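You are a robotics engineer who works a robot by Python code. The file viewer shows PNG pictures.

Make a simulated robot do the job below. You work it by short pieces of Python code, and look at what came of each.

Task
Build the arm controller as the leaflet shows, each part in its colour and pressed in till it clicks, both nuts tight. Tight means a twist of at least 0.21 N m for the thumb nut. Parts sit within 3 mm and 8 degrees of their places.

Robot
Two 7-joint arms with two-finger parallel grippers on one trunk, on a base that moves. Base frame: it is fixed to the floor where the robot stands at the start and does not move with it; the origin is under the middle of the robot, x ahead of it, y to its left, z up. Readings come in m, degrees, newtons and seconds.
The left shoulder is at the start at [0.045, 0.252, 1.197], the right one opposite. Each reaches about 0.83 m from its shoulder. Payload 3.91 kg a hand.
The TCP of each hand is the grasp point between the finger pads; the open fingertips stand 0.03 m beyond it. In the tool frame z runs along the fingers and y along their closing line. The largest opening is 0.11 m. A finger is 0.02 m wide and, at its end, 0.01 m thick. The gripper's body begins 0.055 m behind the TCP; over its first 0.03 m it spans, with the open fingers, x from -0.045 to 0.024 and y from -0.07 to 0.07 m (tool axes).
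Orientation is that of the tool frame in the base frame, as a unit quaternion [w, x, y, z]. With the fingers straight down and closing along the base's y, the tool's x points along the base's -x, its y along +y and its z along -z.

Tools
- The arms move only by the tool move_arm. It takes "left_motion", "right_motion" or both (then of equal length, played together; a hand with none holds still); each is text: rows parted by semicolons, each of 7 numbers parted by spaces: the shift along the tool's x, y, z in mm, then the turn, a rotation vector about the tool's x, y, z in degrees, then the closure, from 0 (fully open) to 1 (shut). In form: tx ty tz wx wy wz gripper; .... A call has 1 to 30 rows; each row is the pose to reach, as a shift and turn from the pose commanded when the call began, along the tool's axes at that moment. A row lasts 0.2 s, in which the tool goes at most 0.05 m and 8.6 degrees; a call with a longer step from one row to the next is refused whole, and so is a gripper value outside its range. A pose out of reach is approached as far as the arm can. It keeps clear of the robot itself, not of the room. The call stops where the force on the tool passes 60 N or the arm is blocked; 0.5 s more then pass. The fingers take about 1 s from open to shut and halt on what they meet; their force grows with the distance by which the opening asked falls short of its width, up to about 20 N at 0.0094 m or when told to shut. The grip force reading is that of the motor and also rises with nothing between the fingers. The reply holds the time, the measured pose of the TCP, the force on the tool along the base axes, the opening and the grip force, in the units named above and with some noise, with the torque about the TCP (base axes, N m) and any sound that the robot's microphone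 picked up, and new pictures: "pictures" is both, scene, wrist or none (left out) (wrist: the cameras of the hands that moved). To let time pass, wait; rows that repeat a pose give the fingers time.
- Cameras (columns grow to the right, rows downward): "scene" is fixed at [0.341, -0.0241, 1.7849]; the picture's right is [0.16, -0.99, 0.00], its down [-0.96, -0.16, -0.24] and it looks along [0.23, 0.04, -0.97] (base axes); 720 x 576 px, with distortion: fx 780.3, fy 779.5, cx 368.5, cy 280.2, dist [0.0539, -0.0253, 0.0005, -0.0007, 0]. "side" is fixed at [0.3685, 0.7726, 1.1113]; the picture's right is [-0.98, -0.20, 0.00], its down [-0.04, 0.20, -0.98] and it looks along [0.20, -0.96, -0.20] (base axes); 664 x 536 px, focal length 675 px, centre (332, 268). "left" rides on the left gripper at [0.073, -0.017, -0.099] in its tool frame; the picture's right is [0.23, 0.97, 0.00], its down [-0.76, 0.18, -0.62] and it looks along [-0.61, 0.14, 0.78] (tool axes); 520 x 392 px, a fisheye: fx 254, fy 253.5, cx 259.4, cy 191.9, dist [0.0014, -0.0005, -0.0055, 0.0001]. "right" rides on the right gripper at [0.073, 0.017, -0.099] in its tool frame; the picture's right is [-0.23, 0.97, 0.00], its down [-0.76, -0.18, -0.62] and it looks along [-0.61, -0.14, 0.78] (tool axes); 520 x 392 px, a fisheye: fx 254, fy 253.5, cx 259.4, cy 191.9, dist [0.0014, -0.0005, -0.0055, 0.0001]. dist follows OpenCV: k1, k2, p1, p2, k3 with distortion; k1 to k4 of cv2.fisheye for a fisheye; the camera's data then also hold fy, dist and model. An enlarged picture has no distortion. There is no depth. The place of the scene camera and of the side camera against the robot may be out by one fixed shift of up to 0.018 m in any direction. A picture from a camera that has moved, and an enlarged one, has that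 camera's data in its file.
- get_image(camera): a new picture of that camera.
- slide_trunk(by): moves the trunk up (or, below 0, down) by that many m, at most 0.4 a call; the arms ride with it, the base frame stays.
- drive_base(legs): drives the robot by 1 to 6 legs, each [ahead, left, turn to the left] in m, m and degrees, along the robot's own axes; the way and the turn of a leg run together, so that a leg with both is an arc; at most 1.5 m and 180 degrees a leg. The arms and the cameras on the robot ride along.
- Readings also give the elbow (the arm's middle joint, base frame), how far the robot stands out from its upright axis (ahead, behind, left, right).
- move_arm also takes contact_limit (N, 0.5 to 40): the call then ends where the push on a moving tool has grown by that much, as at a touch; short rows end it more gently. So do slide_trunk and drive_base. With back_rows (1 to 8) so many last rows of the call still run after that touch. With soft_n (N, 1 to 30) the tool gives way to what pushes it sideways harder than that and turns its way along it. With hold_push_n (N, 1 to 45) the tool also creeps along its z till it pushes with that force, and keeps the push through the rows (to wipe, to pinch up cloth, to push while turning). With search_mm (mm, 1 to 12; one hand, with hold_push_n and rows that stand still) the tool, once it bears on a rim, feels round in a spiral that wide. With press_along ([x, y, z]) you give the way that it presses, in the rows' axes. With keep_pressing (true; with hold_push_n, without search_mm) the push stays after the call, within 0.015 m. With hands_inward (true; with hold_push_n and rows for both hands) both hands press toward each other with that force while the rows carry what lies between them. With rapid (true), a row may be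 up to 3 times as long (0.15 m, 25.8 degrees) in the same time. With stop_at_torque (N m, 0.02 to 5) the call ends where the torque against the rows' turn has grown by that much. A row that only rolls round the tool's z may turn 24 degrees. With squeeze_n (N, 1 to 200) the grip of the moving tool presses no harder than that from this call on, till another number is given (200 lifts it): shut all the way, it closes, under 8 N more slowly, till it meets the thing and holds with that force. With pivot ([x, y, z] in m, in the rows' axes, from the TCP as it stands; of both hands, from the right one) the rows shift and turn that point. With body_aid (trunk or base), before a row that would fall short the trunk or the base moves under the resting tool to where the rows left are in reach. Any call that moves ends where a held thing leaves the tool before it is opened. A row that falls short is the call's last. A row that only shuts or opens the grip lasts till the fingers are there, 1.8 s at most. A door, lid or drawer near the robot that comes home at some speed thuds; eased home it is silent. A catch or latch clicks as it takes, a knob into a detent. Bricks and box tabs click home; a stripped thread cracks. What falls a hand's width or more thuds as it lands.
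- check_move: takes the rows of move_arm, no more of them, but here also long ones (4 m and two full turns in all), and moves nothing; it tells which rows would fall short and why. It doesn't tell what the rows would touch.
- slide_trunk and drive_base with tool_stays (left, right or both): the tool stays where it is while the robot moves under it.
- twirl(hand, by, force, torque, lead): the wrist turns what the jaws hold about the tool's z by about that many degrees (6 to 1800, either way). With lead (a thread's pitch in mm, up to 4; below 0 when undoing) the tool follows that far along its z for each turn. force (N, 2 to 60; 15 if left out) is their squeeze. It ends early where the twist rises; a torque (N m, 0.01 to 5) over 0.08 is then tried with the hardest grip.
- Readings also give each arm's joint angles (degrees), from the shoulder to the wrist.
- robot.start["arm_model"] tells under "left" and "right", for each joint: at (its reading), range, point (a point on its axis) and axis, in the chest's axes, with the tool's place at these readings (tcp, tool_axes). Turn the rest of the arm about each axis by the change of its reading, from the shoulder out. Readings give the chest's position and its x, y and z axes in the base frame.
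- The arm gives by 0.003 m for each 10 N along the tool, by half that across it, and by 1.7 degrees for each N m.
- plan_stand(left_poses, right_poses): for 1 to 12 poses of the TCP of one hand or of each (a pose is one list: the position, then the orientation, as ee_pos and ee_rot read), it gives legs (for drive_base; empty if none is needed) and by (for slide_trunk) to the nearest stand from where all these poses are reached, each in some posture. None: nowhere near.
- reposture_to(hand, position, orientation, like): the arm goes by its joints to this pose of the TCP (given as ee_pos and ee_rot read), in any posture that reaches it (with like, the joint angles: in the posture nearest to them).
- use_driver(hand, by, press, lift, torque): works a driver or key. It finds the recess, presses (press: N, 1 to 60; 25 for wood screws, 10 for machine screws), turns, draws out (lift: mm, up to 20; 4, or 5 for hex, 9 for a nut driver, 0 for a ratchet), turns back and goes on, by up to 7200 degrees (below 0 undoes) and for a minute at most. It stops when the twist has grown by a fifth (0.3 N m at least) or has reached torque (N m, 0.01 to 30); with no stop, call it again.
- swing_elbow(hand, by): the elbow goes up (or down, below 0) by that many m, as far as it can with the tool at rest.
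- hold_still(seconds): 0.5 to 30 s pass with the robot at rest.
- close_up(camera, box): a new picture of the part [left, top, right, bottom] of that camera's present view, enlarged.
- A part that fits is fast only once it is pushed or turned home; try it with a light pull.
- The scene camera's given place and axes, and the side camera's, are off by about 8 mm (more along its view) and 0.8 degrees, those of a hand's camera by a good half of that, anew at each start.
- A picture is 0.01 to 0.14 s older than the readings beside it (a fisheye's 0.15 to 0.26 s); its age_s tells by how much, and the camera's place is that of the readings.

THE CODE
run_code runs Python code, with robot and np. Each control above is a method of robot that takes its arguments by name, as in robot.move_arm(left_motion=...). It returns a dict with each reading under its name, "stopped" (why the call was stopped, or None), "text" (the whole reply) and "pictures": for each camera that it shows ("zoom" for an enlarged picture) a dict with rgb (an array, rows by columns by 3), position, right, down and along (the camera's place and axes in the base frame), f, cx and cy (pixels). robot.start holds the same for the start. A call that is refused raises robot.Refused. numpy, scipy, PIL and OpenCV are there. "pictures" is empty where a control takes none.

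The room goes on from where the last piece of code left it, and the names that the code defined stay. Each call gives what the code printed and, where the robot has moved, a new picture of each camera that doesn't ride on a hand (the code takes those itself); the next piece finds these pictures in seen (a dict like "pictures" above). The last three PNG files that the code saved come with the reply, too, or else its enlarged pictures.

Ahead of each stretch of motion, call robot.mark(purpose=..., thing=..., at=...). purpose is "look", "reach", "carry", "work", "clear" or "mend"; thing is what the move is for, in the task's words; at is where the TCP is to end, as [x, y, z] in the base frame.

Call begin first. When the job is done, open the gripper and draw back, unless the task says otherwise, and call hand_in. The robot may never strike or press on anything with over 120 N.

Request:
begin()

```text
The code runs in /workdir/runs/start0.
clock: 0.0
left_ee_pos: [0.5206, 0.2927, 1.0685]
left_ee_rot: [0.001, 0.0, 1.0, 0.0]
left_wrist_force: [-0.2, -0.2, 0.3]
left_moment: [0.0, 0.0, -0.05]
left_width: 0.1099
left_gripper_force: 0.0
left_joint angles: [101.7, 47.4, -67.8, 93.8, -94.7, 106.4, -135.4]
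left_elbow: [0.2896, 0.4752, 1.1729]
right_ee_pos: [0.2736, -0.1222, 1.0222]
right_ee_rot: [0.002, -0.001, 1.0, 0.0]
right_wrist_force: [-0.1, -0.5, -1.2]
right_moment: [-0.02, -0.01, -0.01]
right_width: 0.1101
right_gripper_force: 0.1
right_joint angles: [168.1, 10.5, -140.6, 142.5, -60.0, 31.7, -92.7]
right_elbow: [0.2387, -0.2933, 1.4663]
trunk travel left (down, up): [-0.454, 0.06]
robot x, y, heading: [0.0015, -0.0004, -0.0]
stands out: [0.574, 0.28, 0.555, 0.372]
chest position: [0.027, 0.0001, 1.2038]
chest axes: [[0.9402, 0.0, -0.3406], [0.0, 1.0, 0.0], [0.3406, 0.0, 0.9402]]
at 0 s; pictures: scene, side
```

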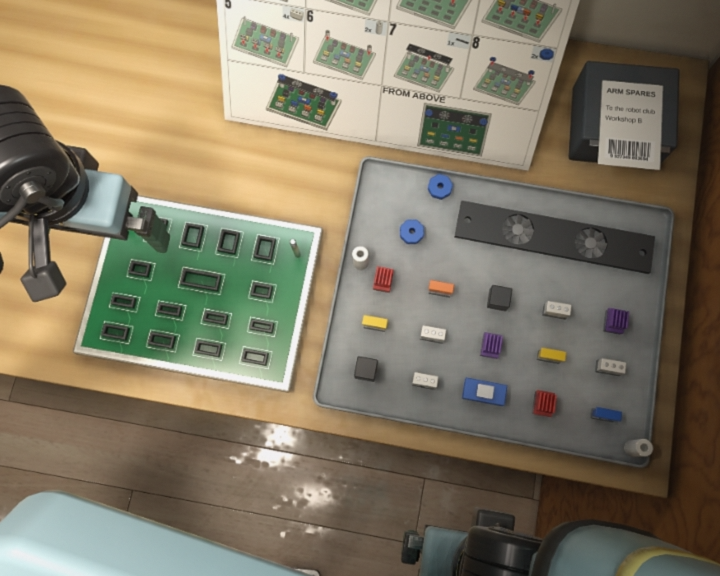

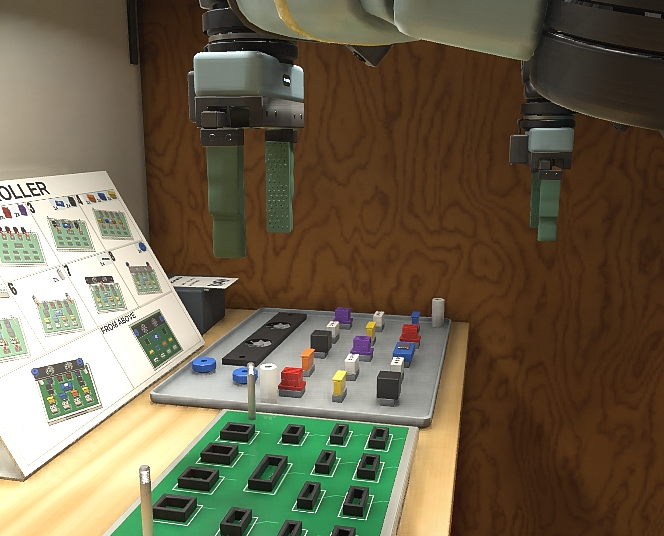

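```python
import json
print(robot.start.keys())
print(robot.start["arm_model"])
for k,v in robot.start["pictures"].items():
    print(k,{a:b for a,b in v.items() if a!='rgb'})
from PIL import Image
def save(rgb,name): Image.fromarray(np.asarray(rgb).astype(np.uint8)).save(name)
r=robot.close_up(camera="scene",box=[210,0,590,180]); print(r['text']); print({a:b for a,b in r['pictures']['zoom'].items() if a!='rgb'}); save(r['pictures']['zoom']['rgb'],'a.png')
r=robot.close_up(camera="side",box=[0,160,220,490]); save(r['pictures']['zoom']['rgb'],'b.png')
r=robot.get_image(camera="left"); save(r['pictures']['left']['rgb'],'c.png');print({a:b for a,b in r['pictures']['left'].items() if a!='rgb'})
```

```text
dict_keys(['stopped', 'text', 'clock', 'left_ee_pos', 'left_ee_rot', 'left_wrist_force', 'left_moment', 'left_width', 'left_gripper_force', 'left_joint angles', 'left_elbow', 'right_ee_pos', 'right_ee_rot', 'right_wrist_force', 'right_moment', 'right_width', 'right_gripper_force', 'right_joint angles', 'right_elbow', 'trunk travel left (down, up)', 'robot x, y, heading', 'stands out', 'chest position', 'chest axes', 'pictures', 'arm_model'])
{'left': {'at': [101.73, 47.4, -67.76, 93.76, -94.68, 106.45, -135.43], 'range': [[-66.0, 170.0], [-23.0, 147.0], [-147.0, 147.0], [2.0, 144.0], [-164.0, 164.0], [-115.0, 115.0], [-172.0, 172.0]], 'point': [[0.02, 0.182, 0.0], [0.02, 0.252, 0.0], [0.0862, 0.3255, 0.0137], [0.2582, 0.4782, 0.0611], [0.3329, 0.4328, 0.1153], [0.4468, 0.2921, 0.2195], [0.4656, 0.2922, 0.1678]], 'axis': [[0.0, -1.0, 0.0], [-0.2034, 0.0, 0.9791], [-0.6627, -0.7361, -0.1376], [0.461, -0.2562, -0.8496], [-0.5455, 0.6734, -0.499], [0.66, 0.7121, 0.2395], [-0.341, -0.0001, 0.9401]], 'slides': [False, False, False, False, False, False, False], 'tcp': [0.5116, 0.2922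, 0.0409], 'tool_axes': [[-0.9401, 0.0004, -0.341], [0.0003, 1.0, 0.0002], [0.341, 0.0001, -0.9401]]}, 'right': {'at': [168.11, 10.49, -140.58, 142.5, -59.96, 31.66, -92.7], 'range': [[-66.0, 170.0], [-23.0, 147.0], [-147.0, 147.0], [2.0, 144.0], [-164.0, 164.0], [-115.0, 115.0], [-172.0, 172.0]], 'point': [[0.02, -0.182, 0.0], [0.02, -0.252, 0.0], [0.0402, -0.2702, 0.0961], [0.1108, -0.2938, 0.3188], [0.1639, -0.2307, 0.2575], [0.2295, -0.1212, 0.0922], [0.2483, -0.1212, 0.0405]], 'axis': [[0.0, -1.0, 0.0], [0.9785, 0.0, -0.206], [0.2026, -0.182, 0.9622], [-0.5924, 0.7596, 0.2684], [0.314, 0.5245, -0.7914], [-0.9388, 0.0473, -0.3411], [0.3415, 0.0003, -0.9399]], 'slides': [False, False, False, False, False, False, False], 'tcp': [0.2944, -0.1211, -0.0864], 'tool_axes': [[-0.9399, 0.0003, -0.3415], [0.0001, 1.0, 0.0004], [0.3415, 0.0003, -0.9399]]}}
scene {'position': array([ 0.341 , -0.0241,  1.7849]), 'right': array([ 0.1632, -0.9866,  0.    ]), 'down': array([-0.9584, -0.1585, -0.2374]), 'along': array([ 0.2342,  0.0387, -0.9714]), 'f': 780.3, 'cx': 368.5, 'cy': 280.2, 'fy': 779.5, 'dist': array([ 0.0539, -0.0253,  0.0005, -0.0007,  0.    ]), 'model': 'radial', 'age_s': 0.062}
right {'position': array([ 0.2009, -0.103 ,  1.1209]), 'right': array([2.278e-01, 9.737e-01, 9.000e-04]), 'down': array([ 0.7611, -0.1786,  0.6235]), 'along': array([ 0.6074, -0.1413, -0.7818]), 'f': 254.0, 'cx': 259.4, 'cy': 191.9, 'fy': 253.5, 'dist': array([ 0.0014, -0.0005, -0.0055,  0.0001]), 'model': 'fisheye', 'age_s': 0.209}
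left {'position': array([0.4488, 0.2751, 1.168 ]), 'right': array([-2.258e-01,  9.741e-01,  2.000e-04]), 'down': array([0.7614, 0.1763, 0.6237]), 'along': array([ 0.6076,  0.141 , -0.7816]), 'f': 254.0, 'cx': 259.4, 'cy': 191.9, 'fy': 253.5, 'dist': array([ 0.0014, -0.0005, -0.0055,  0.0001]), 'model': 'fisheye', 'age_s': 0.209}
side {'position': array([0.3685, 0.7726, 1.1113]), 'right': array([-0.979 , -0.2036,  0.    ]), 'down': array([-0.0407,  0.1956, -0.9798]), 'along': array([ 0.1995, -0.9593, -0.1998]), 'f': 675.0, 'cx': 332.0, 'cy': 268.0, 'age_s': 0.049}
1.90 times; it has an f, cx and cy of its own
{'position': array([ 0.341 , -0.0241,  1.7849]), 'right': array([ 0.1632, -0.9866,  0.    ]), 'down': array([-0.9584, -0.1585, -0.2374]), 'along': array([ 0.2342,  0.0387, -0.9714]), 'f': 1484.0, 'cx': 300.4, 'cy': 562.0, 'age_s': 0.062}
{'position': array([0.4488, 0.2751, 1.168 ]), 'right': array([-2.258e-01,  9.741e-01,  2.000e-04]), 'down': array([0.7614, 0.1763, 0.6237]), 'along': array([ 0.6076,  0.141 , -0.7816]), 'f': 254.0, 'cx': 259.4, 'cy': 191.9, 'fy': 253.5, 'dist': array([ 0.0014, -0.0005, -0.0055,  0.0001]), 'model': 'fisheye', 'age_s': 0.209}
at 0 s; pictures: a.png, b.png, c.png
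```

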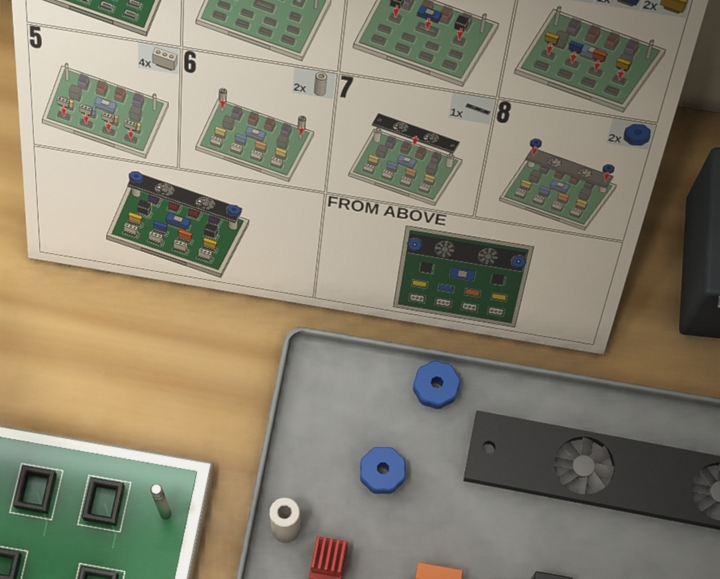

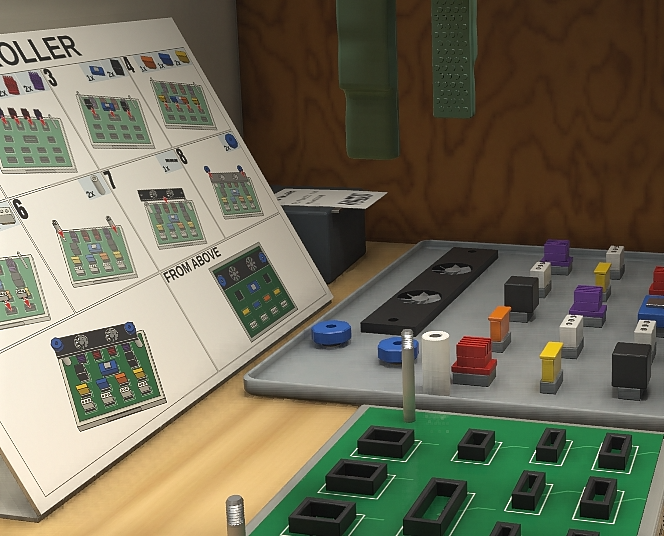

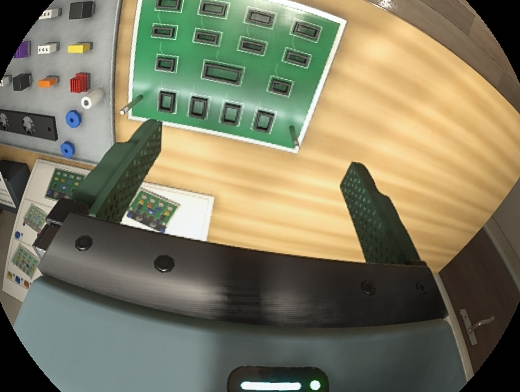

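```python
def zoom(cam,box,name=None):
    r=robot.close_up(camera=cam,box=list(box)); p=r['pictures']['zoom']
    if name: save(p['rgb'],name)
    return p
zoom('scene',[400,90,510,165],'a.png')
zoom('scene',[250,60,360,140],'b.png')
zoom('side',[0,185,130,290],'c.png')
```

```text
at 0 s; pictures: a.png, b.png, c.png
```

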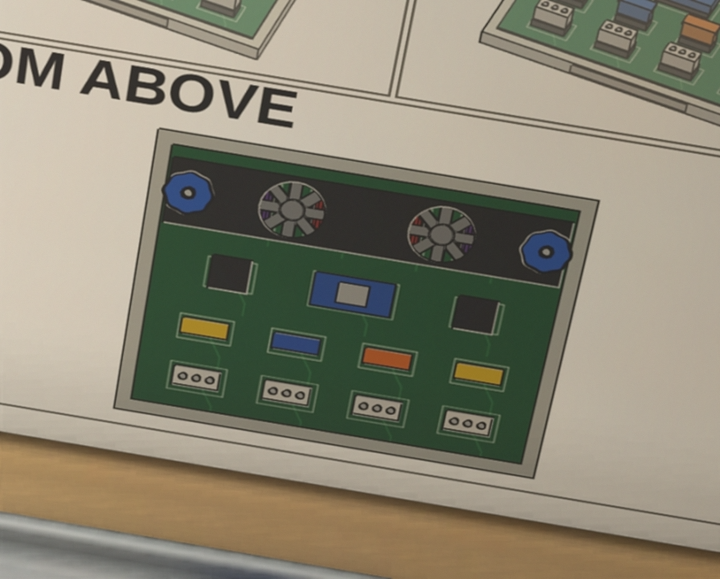

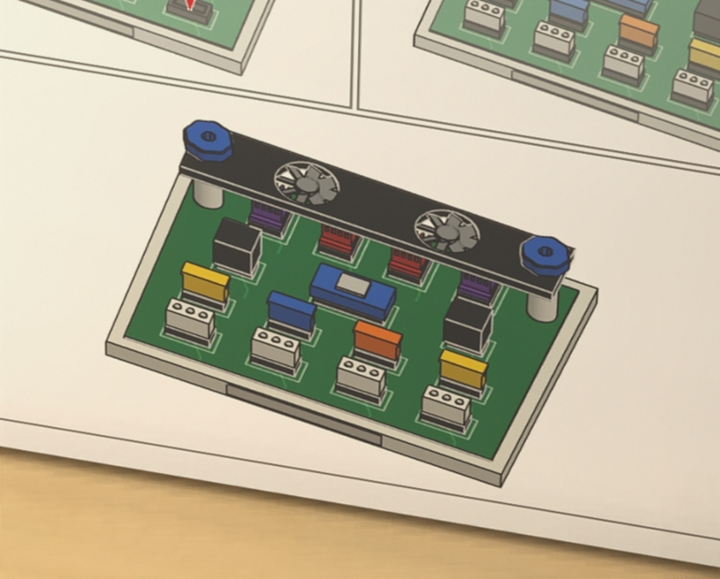

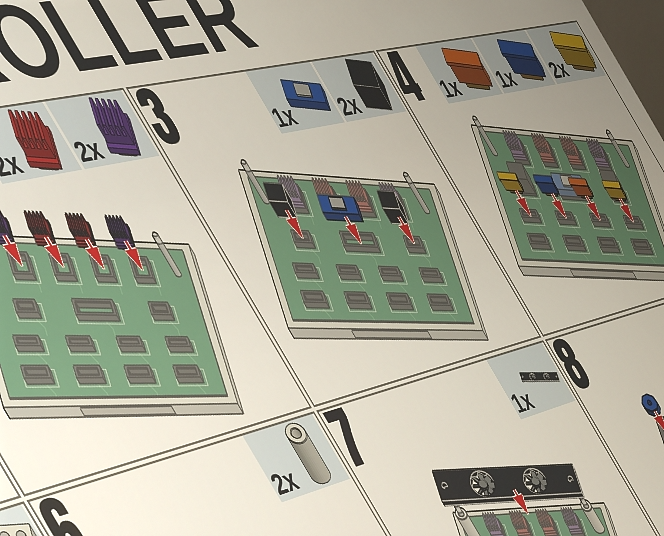

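```python
zoom('scene',[215,0,335,85],'a.png')
zoom('scene',[330,0,460,90],'b.png')
zoom('scene',[450,0,580,110],'c.png')
```

```text
at 0 s; pictures: a.png, b.png, c.png
```

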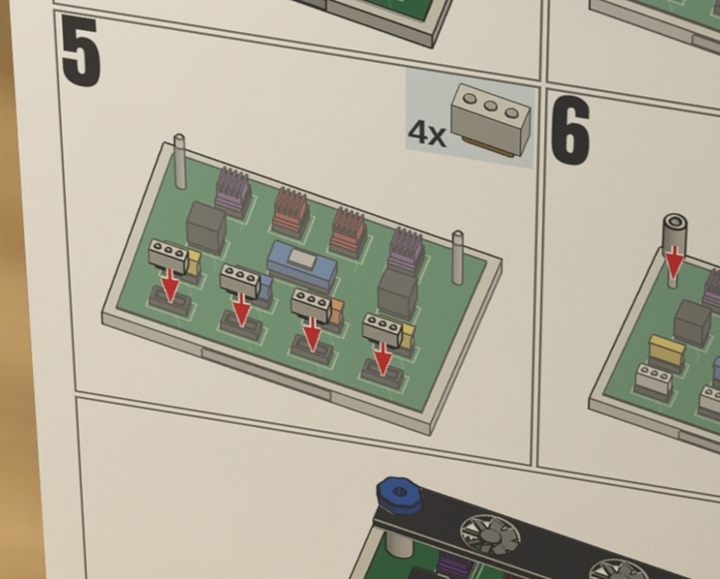

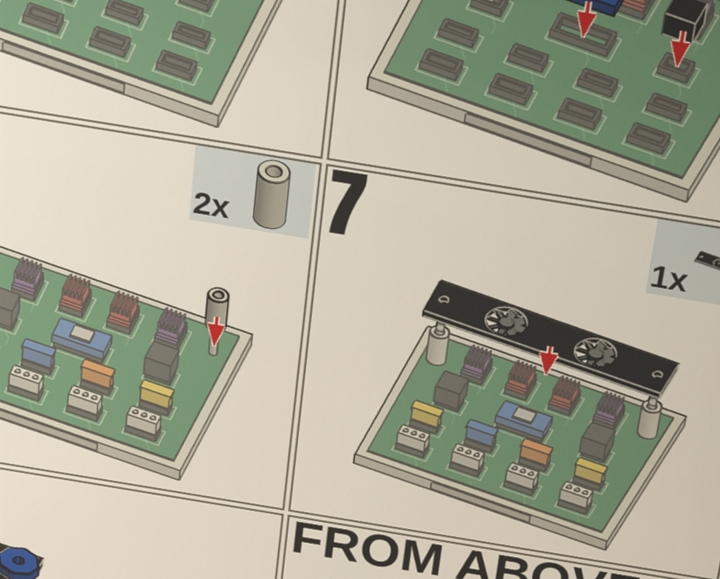

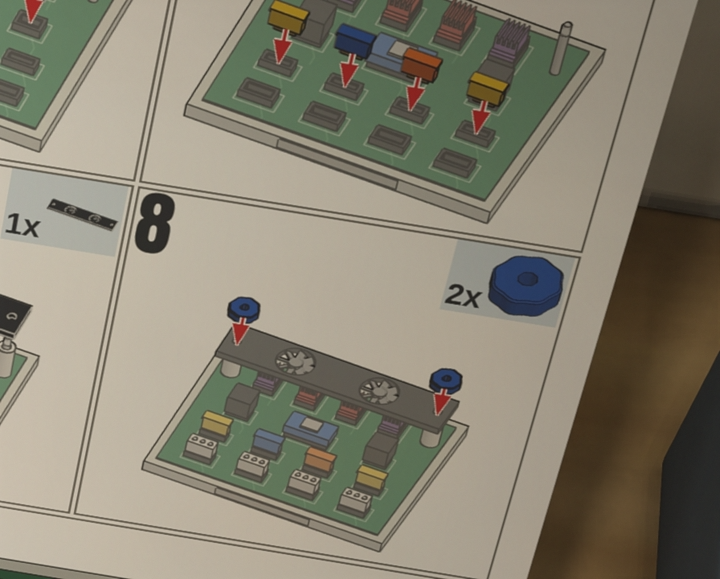

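```python
zoom('scene',[70,185,330,400],'a.png')
zoom('scene',[335,240,525,420],'b.png')
zoom('scene',[485,270,675,470],'c.png')
```

```text
at 0 s; pictures: a.png, b.png, c.png
```

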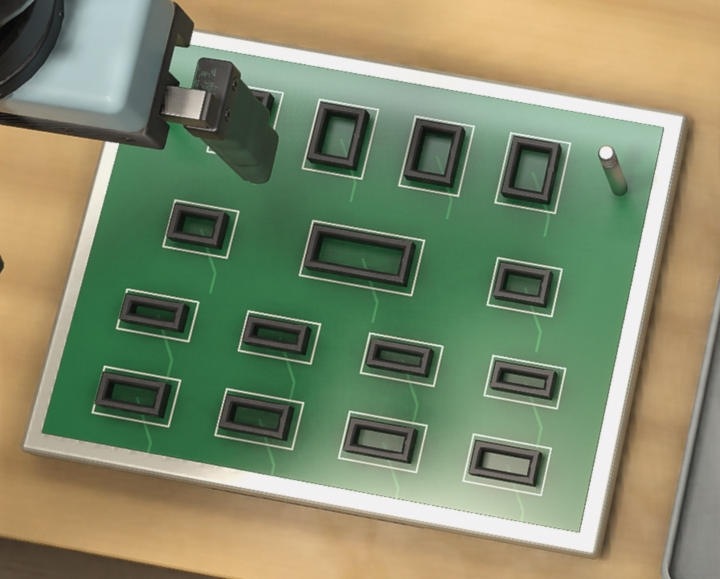

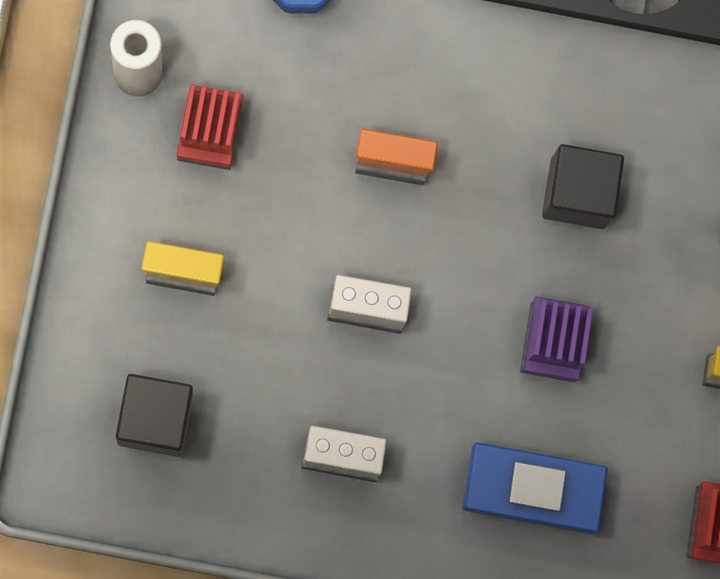

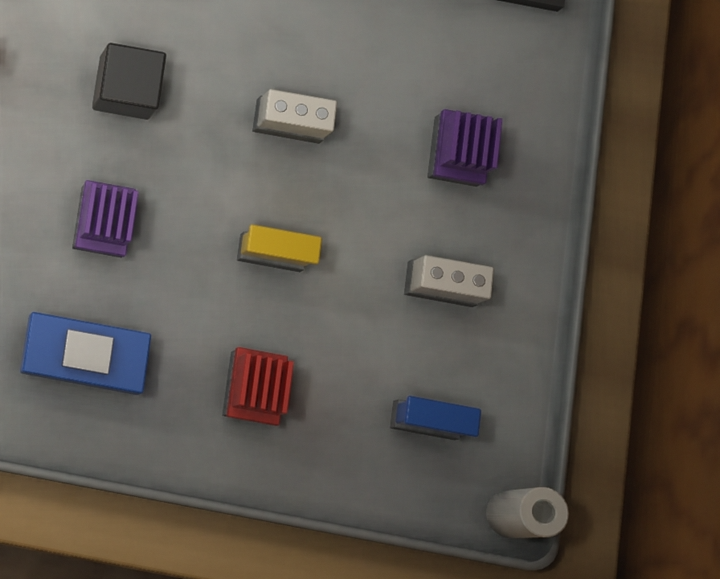

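```python
zoom('side',[180,330,330,440],'a.png')
zoom('side',[310,290,460,410],'b.png')
zoom('side',[130,400,420,536],'c.png')
```

```text
at 0 s; pictures: a.png, b.png, c.png
```

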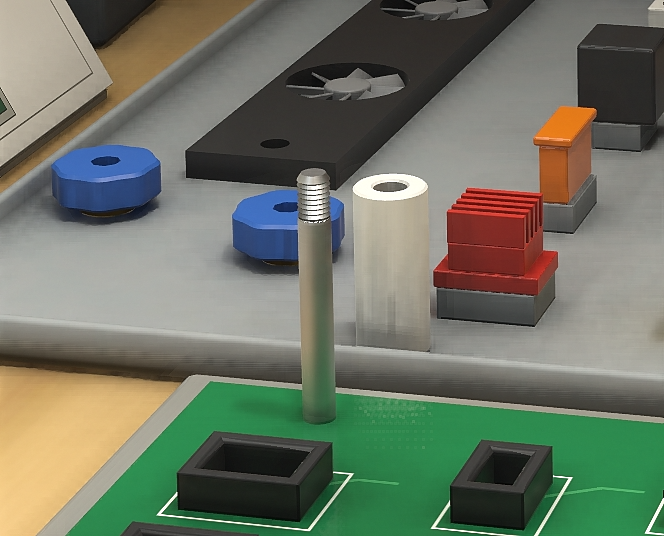

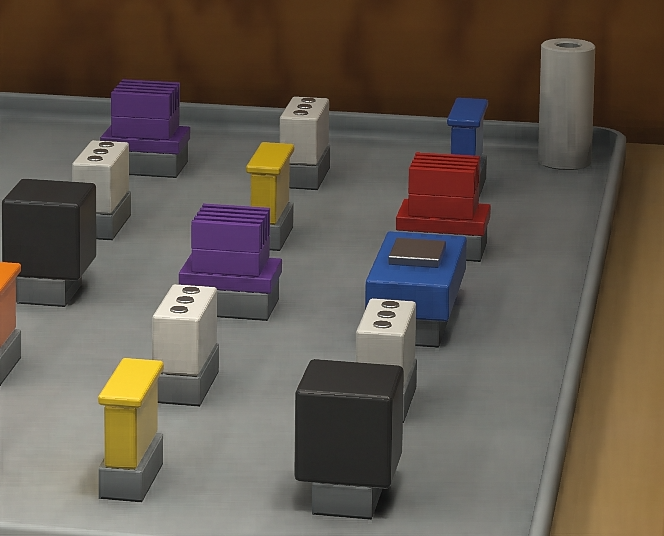

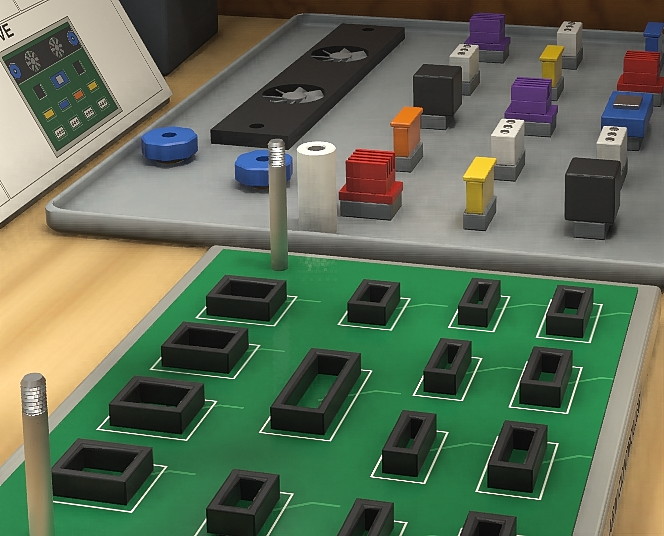

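```python
r=robot.get_image(camera="right"); save(r['pictures']['right']['rgb'],'a.png')
p=zoom('left',[115,0,355,160],'b.png');print({a:b for a,b in p.items() if a!='rgb'},p['rgb'].shape)
p=zoom('left',[0,0,130,170],'c.png');print({a:b for a,b in p.items() if a!='rgb'},p['rgb'].shape)
```

```text
{'position': array([0.4488, 0.2751, 1.168 ]), 'right': array([-2.258e-01,  9.741e-01,  2.000e-04]), 'down': array([0.7614, 0.1763, 0.6237]), 'along': array([ 0.6076,  0.141 , -0.7816]), 'f': 387.4, 'cx': 324.9, 'cy': 500.8, 'age_s': 0.209} (520, 520, 3)
{'position': array([0.4488, 0.2751, 1.168 ]), 'right': array([-2.258e-01,  9.741e-01,  2.000e-04]), 'down': array([0.7614, 0.1763, 0.6237]), 'along': array([ 0.6076,  0.141 , -0.7816]), 'f': 253.7, 'cx': 543.9, 'cy': 543.9, 'age_s': 0.209} (520, 520, 3)
at 0 s; pictures: a.png, b.png, c.png
```

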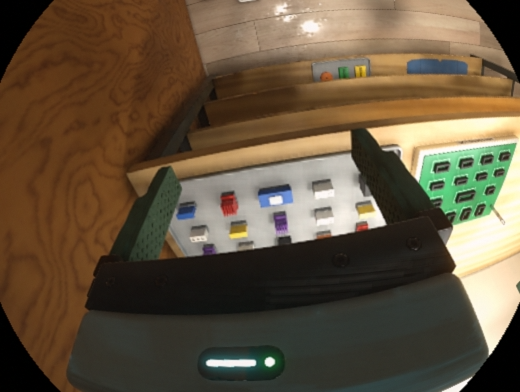

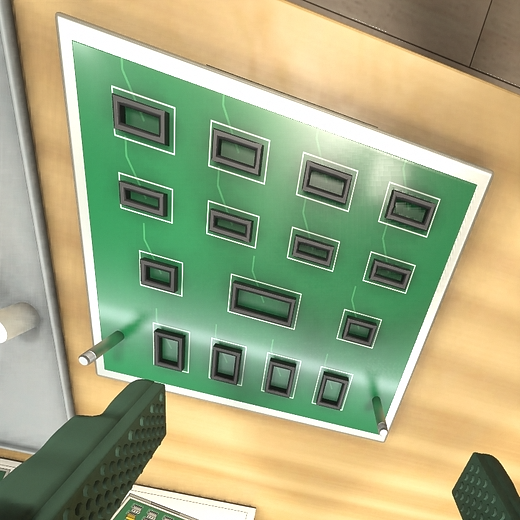

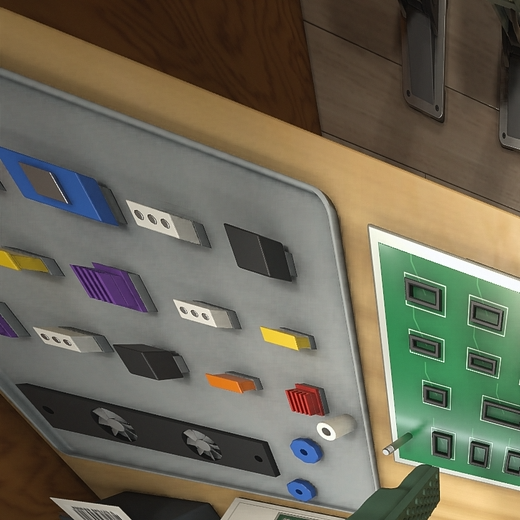

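```python
import cv2
from scipy.spatial.transform import Rotation as Rot
from scipy.optimize import least_squares
np.set_printoptions(precision=4,suppress=True,linewidth=160)
def camR(p): 
    R=np.array([p['right'],p['down'],p['along']]).T
    U,_,Vt=np.linalg.svd(R); return U@Vt
def ray(p,u,v):
    if 'dist' in p:
        K=np.array([[p['f'],0,p['cx']],[0,p['fy'],p['cy']],[0,0,1.]])
        pt=np.array([[[u,v]]],float)
        if p['model']=='fisheye': x=cv2.fisheye.undistortPoints(pt,K,np.array(p['dist'],float))[0,0]
        else: x=cv2.undistortPoints(pt,K,np.array(p['dist'],float))[0,0]
    else: x=np.array([(u-p['cx'])/p['f'],(v-p['cy'])/p['f']])
    d=camR(p)@np.array([x[0],x[1],1.]); return np.array(p['position'],float),d/np.linalg.norm(d)
def proj(p,X):
    X=np.atleast_2d(X); c=(X-np.array(p['position']))@camR(p)
    if 'dist' in p:
        if p['model']=='fisheye':
            r=np.hypot(c[:,0],c[:,1]); th=np.arctan2(r,c[:,2]); k=p['dist']
            td=th*(1+k[0]*th**2+k[1]*th**4+k[2]*th**6+k[3]*th**8); s=td/np.maximum(r,1e-12)
            return np.stack([p['f']*c[:,0]*s+p['cx'],p['fy']*c[:,1]*s+p['cy']],1)
        x=c[:,0]/c[:,2]; y=c[:,1]/c[:,2]; k1,k2,p1,p2,k3=p['dist']; r2=x*x+y*y; g=1+k1*r2+k2*r2**2+k3*r2**3
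        return np.stack([p['f']*(x*g+2*p1*x*y+p2*(r2+2*x*x))+p['cx'],p['fy']*(y*g+p1*(r2+2*y*y)+2*p2*x*y)+p['cy']],1)
    return np.stack([p['f']*c[:,0]/c[:,2]+p['cx'],p['f']*c[:,1]/c[:,2]+p['cy']],1)
def onz(p,u,v,z):
    o,d=ray(p,u,v); return o+d*(z-o[2])/d[2]
def tri(obs):
    A=np.zeros((3,3));b=np.zeros(3);rs=[ray(*o) for o in obs]
    for o,d in rs:
        M=np.eye(3)-np.outer(d,d);A+=M;b+=M@o
    X=np.linalg.solve(A,b)
    return X,[round(float(np.linalg.norm(np.cross(X-o,d)))*1000,1) for o,d in rs]
Z={}
Z['sb']=zoom('scene',[70,185,330,400]); Z['lb']=zoom('left',[115,0,355,160]); Z['db']=zoom('side',[130,400,420,536])
Z['rb']=zoom('right',[405,130,520,240],'a.png')
# green corners
print('far right',tri([(Z['sb'],664,128),(Z['lb'],102,367),(Z['db'],222,251)]))
print('near right',tri([(Z['sb'],580,532),(Z['lb'],72,40),(Z['db'],637,288)]))
print('near left',tri([(Z['sb'],42,434),(Z['lb'],476,183)]))
print('stud top R',tri([(Z['sb'],606,153),(Z['lb'],85,359),(Z['db'],276,141)]))
print('stud top L',tri([(Z['lb'],384,431),(Z['db'],33,376)]))
```

```text
far right (array([0.6288, 0.0965, 0.7988]), [2.0, 3.9, 1.9])
near right (array([0.4225, 0.1026, 0.8022]), [7.9, 10.4, 2.8])
near left (array([0.4265, 0.3657, 0.8155]), [13.0, 13.0])
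stud top R (array([0.594 , 0.1138, 0.8636]), [2.1, 3.9, 2.2])
stud top L (array([0.5926, 0.3601, 0.8734]), [0.2, 0.2])
at 0 s; pictures: a.png
```

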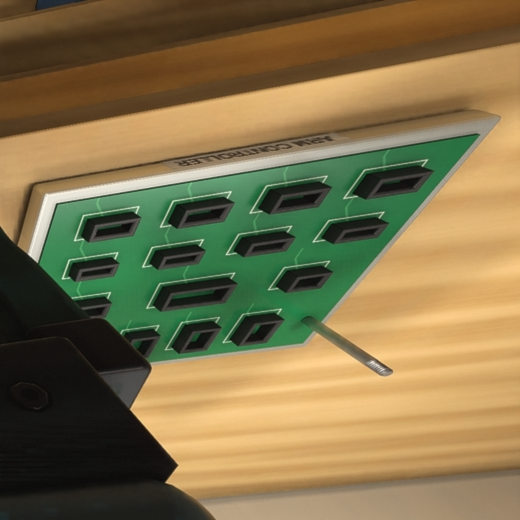

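```python
def ortho(pics,x0,x1,y0,y1,z,res=0.0004):
    # picture: up = +x, left = +y
    xs=np.arange(x1,x0,-res); ys=np.arange(y1,y0,-res)
    X,Y=np.meshgrid(xs,ys,indexing='ij'); P=np.stack([X.ravel(),Y.ravel(),np.full(X.size,z)],1)
    out=np.zeros(X.shape+(3,),np.uint8); best=np.zeros(X.shape)
    for p in pics:
        uv=proj(p,P).reshape(X.shape+(2,)).astype(np.float32); h,w=p['rgb'].shape[:2]
        m=np.minimum(np.minimum(uv[...,0],w-1-uv[...,0]),np.minimum(uv[...,1],h-1-uv[...,1]))
        im=cv2.remap(np.asarray(p['rgb']).astype(np.uint8),uv[...,0],uv[...,1],cv2.INTER_LINEAR)
        s=m>best; out[s]=im[s]; best[s]=m[s]
    return out
S0=[]
for u in range(60,680,110):
    for v in range(140,460,88):
        S0.append(zoom('scene',[u,v,min(u+125,720),v+100]))
print(len(S0),S0[0]['f'],S0[0]['rgb'].shape)
save(ortho(S0,0.39,0.67,0.06,0.42,0.81),'a.png')
save(ortho(S0,0.38,0.74,-0.38,0.08,0.81),'b.png')
```

```text
24 4525.5 (579, 720, 3)
at 0 s; pictures: a.png, b.png
```

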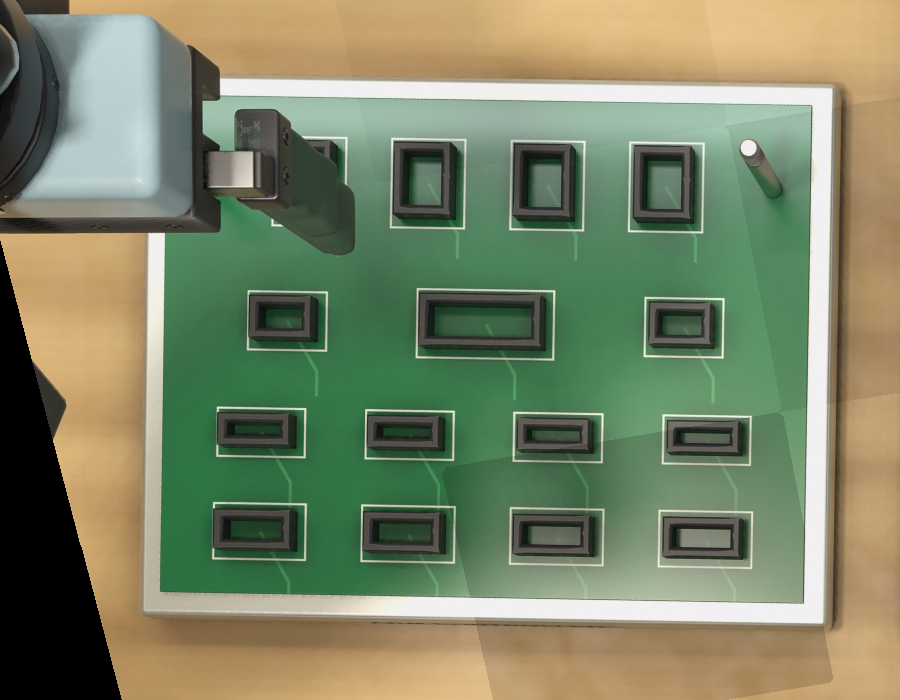

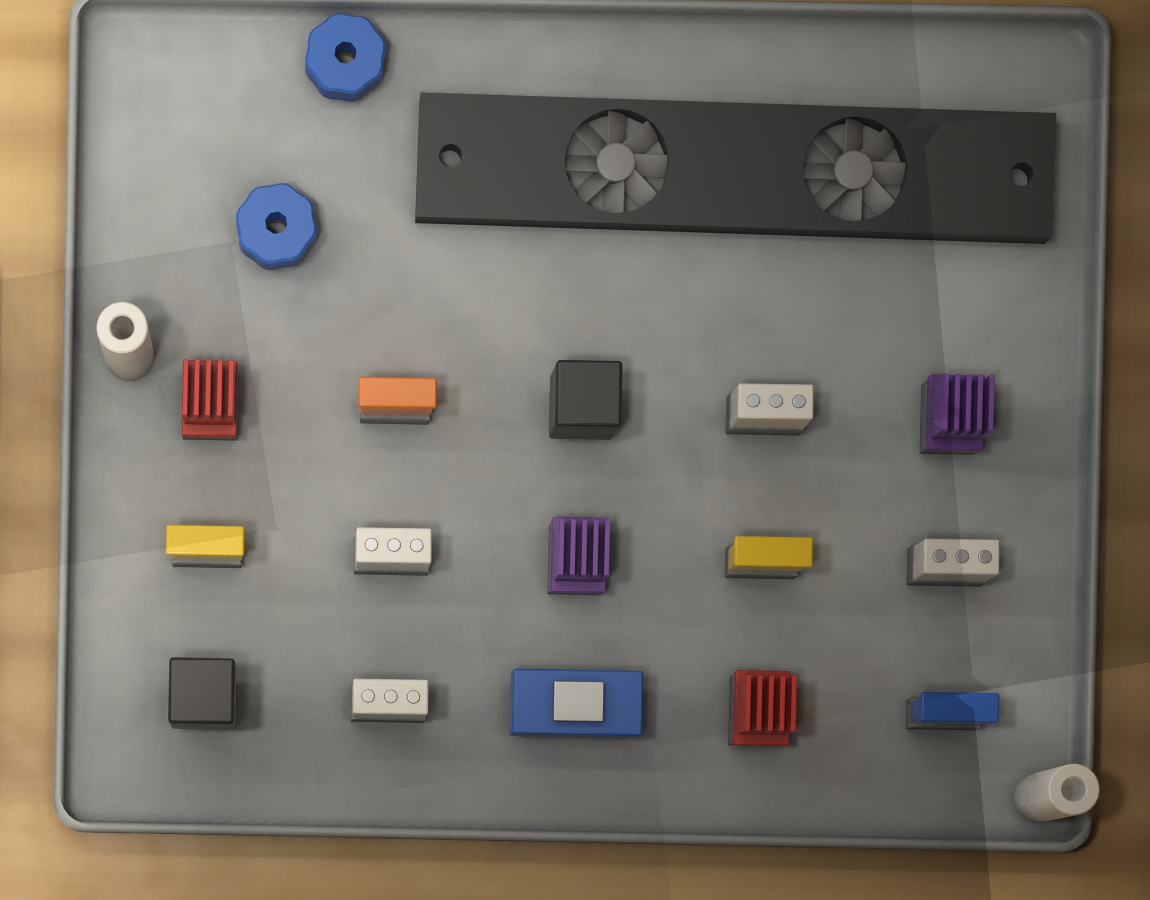

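```python
q=[0,0,1,0]
tray=[[0.585,-0.005,0.85],[0.465,0.0,0.85],[0.575,-0.305,0.85],[0.455,-0.30,0.85],[0.425,-0.34,0.85],[0.72,-0.06,0.83],[0.675,-0.215,0.83]]
board=[[0.595,0.345,0.90],[0.595,0.11,0.90],[0.455,0.32,0.85],[0.455,0.135,0.85]]
for nm,kw in [('L all',dict(left_poses=[p+q for p in tray+board])),('R all',dict(right_poses=[p+q for p in tray+board])),('L board',dict(left_poses=[p+q for p in board])),('R tray',dict(right_poses=[p+q for p in tray])),('R board',dict(right_poses=[p+q for p in board])),('L tray',dict(left_poses=[p+q for p in tray]))]:
    try:
        r=robot.plan_stand(**kw); print(nm,r['text'])
    except Exception as e: print(nm,'ERR',e)
st=robot.start
for hand in ['left','right']:
    p0=np.array(st[hand+'_ee_pos'])
    for p in tray+board:
        d=(np.array(p)-p0)*1000
        r=robot.check_move(**{hand+'_motion':f"{-d[0]:.0f} {d[1]:.0f} {-d[2]:.0f} 0 0 0 0"})
        print(hand,p,r['text'])
```

```text
L all legs: [[0.0, 0.0, -60.0]]
by: 0.0
R all legs: [[0.075, 0.225, 0.0], [0.0, 0.0, 15.0]]
by: -0.1
L board legs: [[0.075, 0.0, 0.0]]
by: 0.0
R tray legs: [[0.075, 0.075, 0.0], [0.0, 0.0, 15.0]]
by: -0.1
R board legs: [[0.075, 0.225, 0.0], [0.0, 0.0, 15.0]]
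by: -0.1
L tray legs: [[0.0, 0.0, -90.0]]
by: 0.0
left [0.585, -0.005, 0.85] every row is in reach
left [0.465, 0.0, 0.85] every row is in reach
left [0.575, -0.305, 0.85] left hand would fall short: row 1 (row 1: the arm would meet the robot's body; short by 0.215 m and 0.0 degrees; no clear posture reaches the last pose from here; it does with the base 0.141 m ahead and -0.141 to the left; with body_aid the robot looks for a place from which the rows are in reach)
left [0.455, -0.3, 0.85] left hand would fall short: row 1 (row 1: the arm would meet the robot's body; short by 0.153 m and 0.0 degrees; no clear posture reaches the last pose from here; it does with the base 0.0 m ahead and -0.2 to the left; with body_aid the robot looks for a place from which the rows are in reach)
left [0.425, -0.34, 0.85] left hand would fall short: row 1 (row 1: the arm would meet the robot's body; short by 0.187 m and 0.0 degrees; no clear posture reaches the last pose from here; it does with the base 0.0 m ahead and -0.2 to the left; with body_aid the robot looks for a place from which the rows are in reach)
left [0.72, -0.06, 0.83] left hand would fall short: row 1 (row 1: the arm is stretched; short by 0.163 m and 0.0 degrees; no clear posture reaches the last pose from here; it does with the base 0.2 m ahead and 0.0 to the left; with body_aid the robot looks for a place from which the rows are in reach)
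left [0.675, -0.215, 0.83] left hand would fall short: row 1 (row 1: the arm is stretched; short by 0.217 m and 0.0 degrees; no clear posture reaches the last pose from here; it does with the base 0.141 m ahead and -0.141 to the left and the trunk moved by -0.15; with body_aid the robot looks for a place from which the rows are in reach)
left [0.595, 0.345, 0.9] every row is in reach
left [0.595, 0.11, 0.9] every row is in reach
left [0.455, 0.32, 0.85] every row is in reach
left [0.455, 0.135, 0.85] every row is in reach
right [0.585, -0.005, 0.85] every row is in reach
right [0.465, 0.0, 0.85] every row is in reach
right [0.575, -0.305, 0.85] every row is in reach
right [0.455, -0.3, 0.85] every row is in reach
right [0.425, -0.34, 0.85] every row is in reach
right [0.72, -0.06, 0.83] right hand would fall short: row 1 (row 1: the arm is stretched; short by 0.084 m and 0.0 degrees; no clear posture reaches the last pose from here; it does with the base 0.1 m ahead and 0.0 to the left and the trunk moved by -0.15; with body_aid the robot looks for a place from which the rows are in reach)
right [0.675, -0.215, 0.83] right hand would fall short: row 1 (row 1: joint 7 at its end (1 is at the shoulder); short by 0.014 m and 0.0 degrees; the last pose is in reach with the trunk moved by -0.15 m; with body_aid the robot looks for a place from which the rows are in reach)
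right [0.595, 0.345, 0.9] right hand would fall short: row 1 (row 1: the arm would meet the robot's body; short by 0.23 m and 0.0 degrees; no clear posture reaches the last pose from here; it does with the base 0.212 m ahead and 0.212 to the left; with body_aid the robot looks for a place from which the rows are in reach)
right [0.595, 0.11, 0.9] right hand would fall short: row 1 (row 1: the arm would meet the robot's body; short by 0.047 m and 0.0 degrees; no clear posture reaches the last pose from here; it does with the base 0.1 m ahead and 0.0 to the left; it does with the tool turned by [21.0, -21.0, 0.0] degrees about the base axes; with body_aid the robot looks for a place from which the rows are in reach)
right [0.455, 0.32, 0.85] right hand would fall short: row 1 (row 1: the arm would meet the robot's body; short by 0.163 m and 0.0 degrees; no clear posture reaches the last pose from here; it does with the base 0.141 m ahead and 0.141 to the left; with body_aid the robot looks for a place from which the rows are in reach)
right [0.455, 0.135, 0.85] every row is in reach
at 0 s; pictures: scene, side
```

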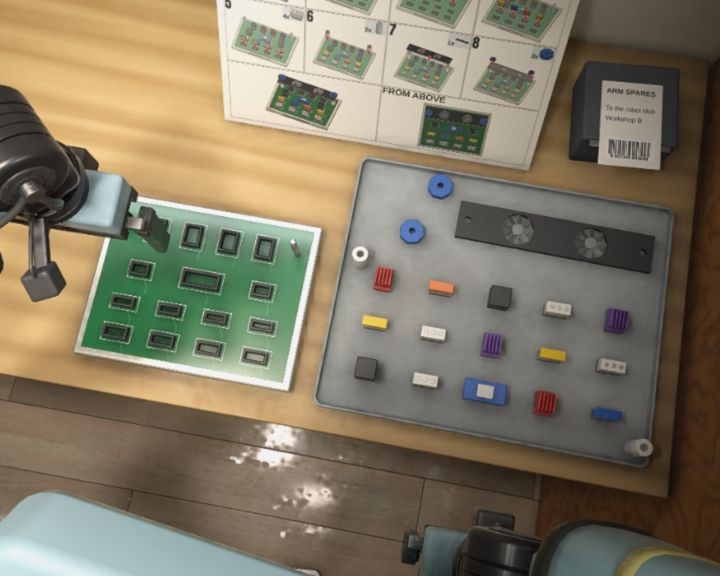

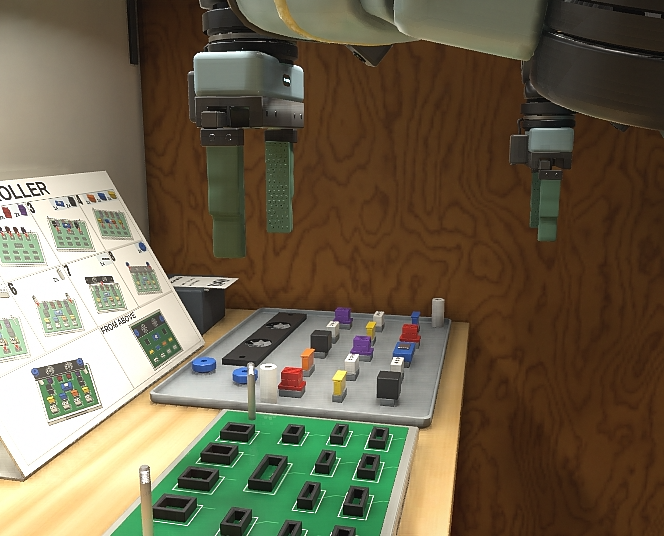

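```python
zoom('scene',[200,420,560,576],'a.png')
zoom('right',[170,0,350,90],'b.png')
zoom('right',[330,0,520,200],'c.png')
sc=robot.start['pictures']['scene']
print('wall foot',onz(sc,541,480,0),onz(sc,538,520,0))
print('table corner',onz(sc,668,496,0.785),onz(sc,703,58,0.785),'front',onz(sc,0,374,0.785))
print('floor',onz(sc,380,570,0),onz(sc,0,500,0))
```

```text
wall foot [ 0.3858 -0.4022  0.    ] [ 0.3012 -0.4047  0.    ]
table corner [ 0.3735 -0.3904  0.785 ] [ 0.9752 -0.3944  0.785 ] front [0.3852 0.4562 0.785 ]
floor [ 0.1437 -0.0819  0.    ] [0.1553 0.7566 0.    ]
at 0 s; pictures: a.png, b.png, c.png
```

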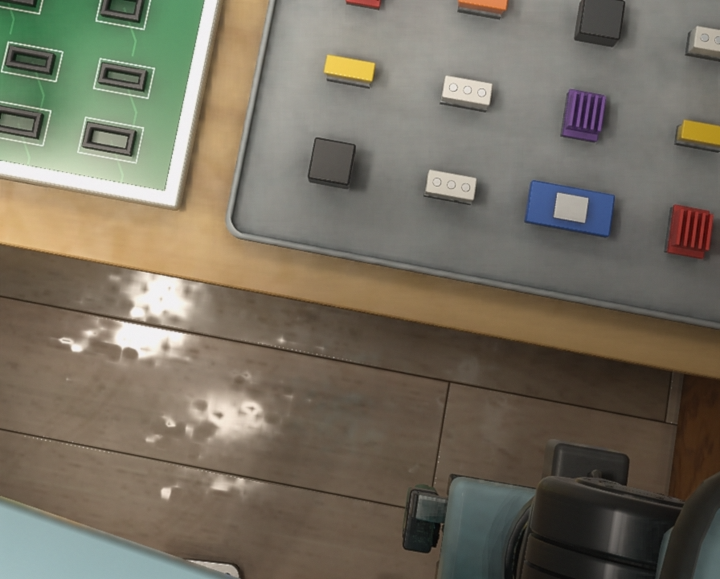

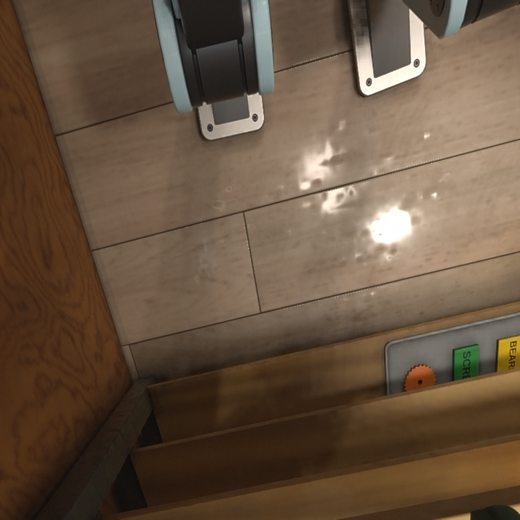

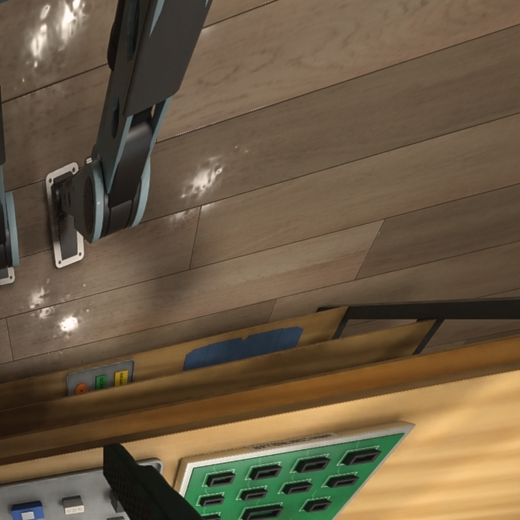

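```python
from scipy.ndimage import map_coordinates, gaussian_filter1d
CORR={c:np.zeros(6) for c in ['scene','side','left','right']}   # shift (m) and turn (rad) in the camera's own axes
def cp(p,corr=None):
    c=(CORR if corr is None else corr)[p['cam']]; R=camR(p); R2=R@Rot.from_rotvec(c[3:]).as_matrix()
    q=dict(p); q['position']=np.array(p['position'])+R@c[:3]; q['right'],q['down'],q['along']=R2.T; return q
def zoom(cam,box,name=None):
    r=robot.close_up(camera=cam,box=[float(b) for b in box]); p=r['pictures']['zoom']; p['cam']=cam; p['r']={k:v for k,v in r.items() if k not in('pictures','text')}
    if name: save(p['rgb'],name)
    return p
for p in S0: p['cam']='scene'
for k,c in [('sb','scene'),('lb','left'),('db','side'),('rb','right')]: Z[k]['cam']=c
L0=[zoom('left',[u,v,u+95,v+85]) for u in (120,190,260) for v in (0,70)]
R0=[zoom('right',[412,135,519,230])]
D0=[zoom('side',[u,430,u+130,535]) for u in (120,210,300)]+[zoom('side',[u,395,u+130,500]) for u in (190,300)]
# board model: u along base x, v along base y
G=dict(bx=0.530,by=0.227,bz=0.803,ba=np.radians(-0.9),u1=.066,u2=.010,u3=-.036,u4=-.076,s1=.048,s2=.080,s3=.060,
       a1=.036,b1=.030,a2=.024,b2=.032,am=.028,bm=.0555,a3=.020,b3=.0356,a4=.023,b4=.0376)
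def socks(g):
    L=[]
    for k in (1.5,.5,-.5,-1.5): L.append((g['u1'],k*g['s1'],g['a1'],g['b1']))
    L+=[(g['u2'],g['s2'],g['a2'],g['b2']),(g['u2'],0,g['am'],g['bm']),(g['u2'],-g['s2'],g['a2'],g['b2'])]
    for k in (1.5,.5,-.5,-1.5): L.append((g['u3'],k*g['s3'],g['a3'],g['b3']))
    for k in (1.5,.5,-.5,-1.5): L.append((g['u4'],k*g['s3'],g['a4'],g['b4']))
    return np.array(L)
def B2W(g,P):
    P=np.atleast_2d(P); c,s=np.cos(g['ba']),np.sin(g['ba'])
    return np.stack([g['bx']+c*P[:,0]-s*P[:,1],g['by']+s*P[:,0]+c*P[:,1],g['bz']+P[:,2]],1)
def silk_corners(g):
    S=socks(g); P=[]
    for u,v,a,b in S:
        for su,sv in((1,1),(1,-1),(-1,-1),(-1,1)): P.append([u+su*a/2,v+sv*b/2,0])
    return B2W(g,np.array(P))
def overlay(p,pts,name,segs=None,col=(255,0,0)):
    im=np.ascontiguousarray(np.asarray(p['rgb']).astype(np.uint8)); q=cp(p)
    if pts is not None:
        for u,v in proj(q,pts):
            if abs(u)<5000 and abs(v)<5000: cv2.circle(im,(int(round(u*16)),int(round(v*16))),24,col,-1,cv2.LINE_AA,4)
    if segs is not None:
        for a,b in segs:
            uv=proj(q,np.array([a,b]))
            if np.abs(uv).max()<5000: cv2.line(im,tuple(int(round(t*16)) for t in uv[0]),tuple(int(round(t*16)) for t in uv[1]),col,1,cv2.LINE_AA,4)
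    if name: save(im,name)
    return im
# first pass with hand-picked corners of the green field
man=[(Z['sb'],(.1,-.13),(664,128)),(Z['sb'],(-.1,-.13),(580,532)),(Z['sb'],(-.1,.13),(42,434)),
     (Z['lb'],(.1,-.13),(102,367)),(Z['lb'],(-.1,-.13),(72,40)),(Z['lb'],(-.1,.13),(476,183)),(Z['lb'],(.1,.13),(380,431)),
     (Z['db'],(.1,-.13),(222,251)),(Z['db'],(-.1,-.13),(637,288)),(Z['db'],(.010+.014,.02775),(260,432)),(Z['db'],(.010-.014,.02775),(329,440)),(Z['db'],(-.076-.0115,.03-.0188-.0224+0),(None,None)),
     (Z['rb'],(-.1,-.13),(56,204)),(Z['rb'],(-.1,.13),(480,134)),(Z['rb'],(.1,.13),(303,344))]
man=[m for m in man if m[2][0] is not None]
cams=list(CORR); PRI={'scene':(.009,.014),'side':(.009,.014),'left':(.004,.008),'right':(.004,.008)}
def f(x):
    g=dict(G); g.update(zip(['bx','by','bz','ba'],x[:4])); co={c:x[4+6*i:10+6*i] for i,c in enumerate(cams)}
    r=[(proj(cp(p,co),B2W(g,[b[0],b[1],0]))[0]-np.array(uv))/1.5 for p,b,uv in man]
    r+=[co[c]/np.repeat(PRI[c],3) for c in cams]
    return np.concatenate(r)
s=least_squares(f,np.r_[[G[k] for k in['bx','by','bz','ba']],np.zeros(24)],x_scale=0.01)
G.update(zip(['bx','by','bz','ba'],s.x[:4]))
for i,c in enumerate(cams): CORR[c]=s.x[4+6*i:10+6*i]; print(c,CORR[c][:3]*1000,np.degrees(CORR[c][3:]))
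print(s.x[:4],s.fun[:2*len(man)])
overlay(Z['db'],silk_corners(G),'a.png');overlay(Z['lb'],silk_corners(G),'b.png');overlay(R0[0],silk_corners(G),'c.png');
```

```text
scene [ -3.5894   1.7835 -12.4108] [-0.1473 -0.7322  0.4895]
side [ 0.7381 -2.5176 -4.0429] [0.6005 0.3527 0.234 ]
left [-1.4788  0.7463  5.284 ] [-0.2053  0.0928 -0.0769]
right [-1.2454 -1.5731 -2.1775] [ 0.2379  0.2971 -0.2486]
[ 0.5227  0.2426  0.818  -0.0227] [ 0.149  -0.3567 -0.0722  0.4256 -0.1037 -0.07    1.6985  0.6093  0.0333 -0.6081 -0.7027 -0.2457 -1.0737  0.7873  0.2419 -0.1865 -0.0953 -0.0193 -0.9354
 -0.0351  0.8228  0.1759 -0.2621  0.1067  0.2117 -0.1551 -0.0687 -0.055 ]
at 0 s; pictures: a.png, b.png, c.png
```

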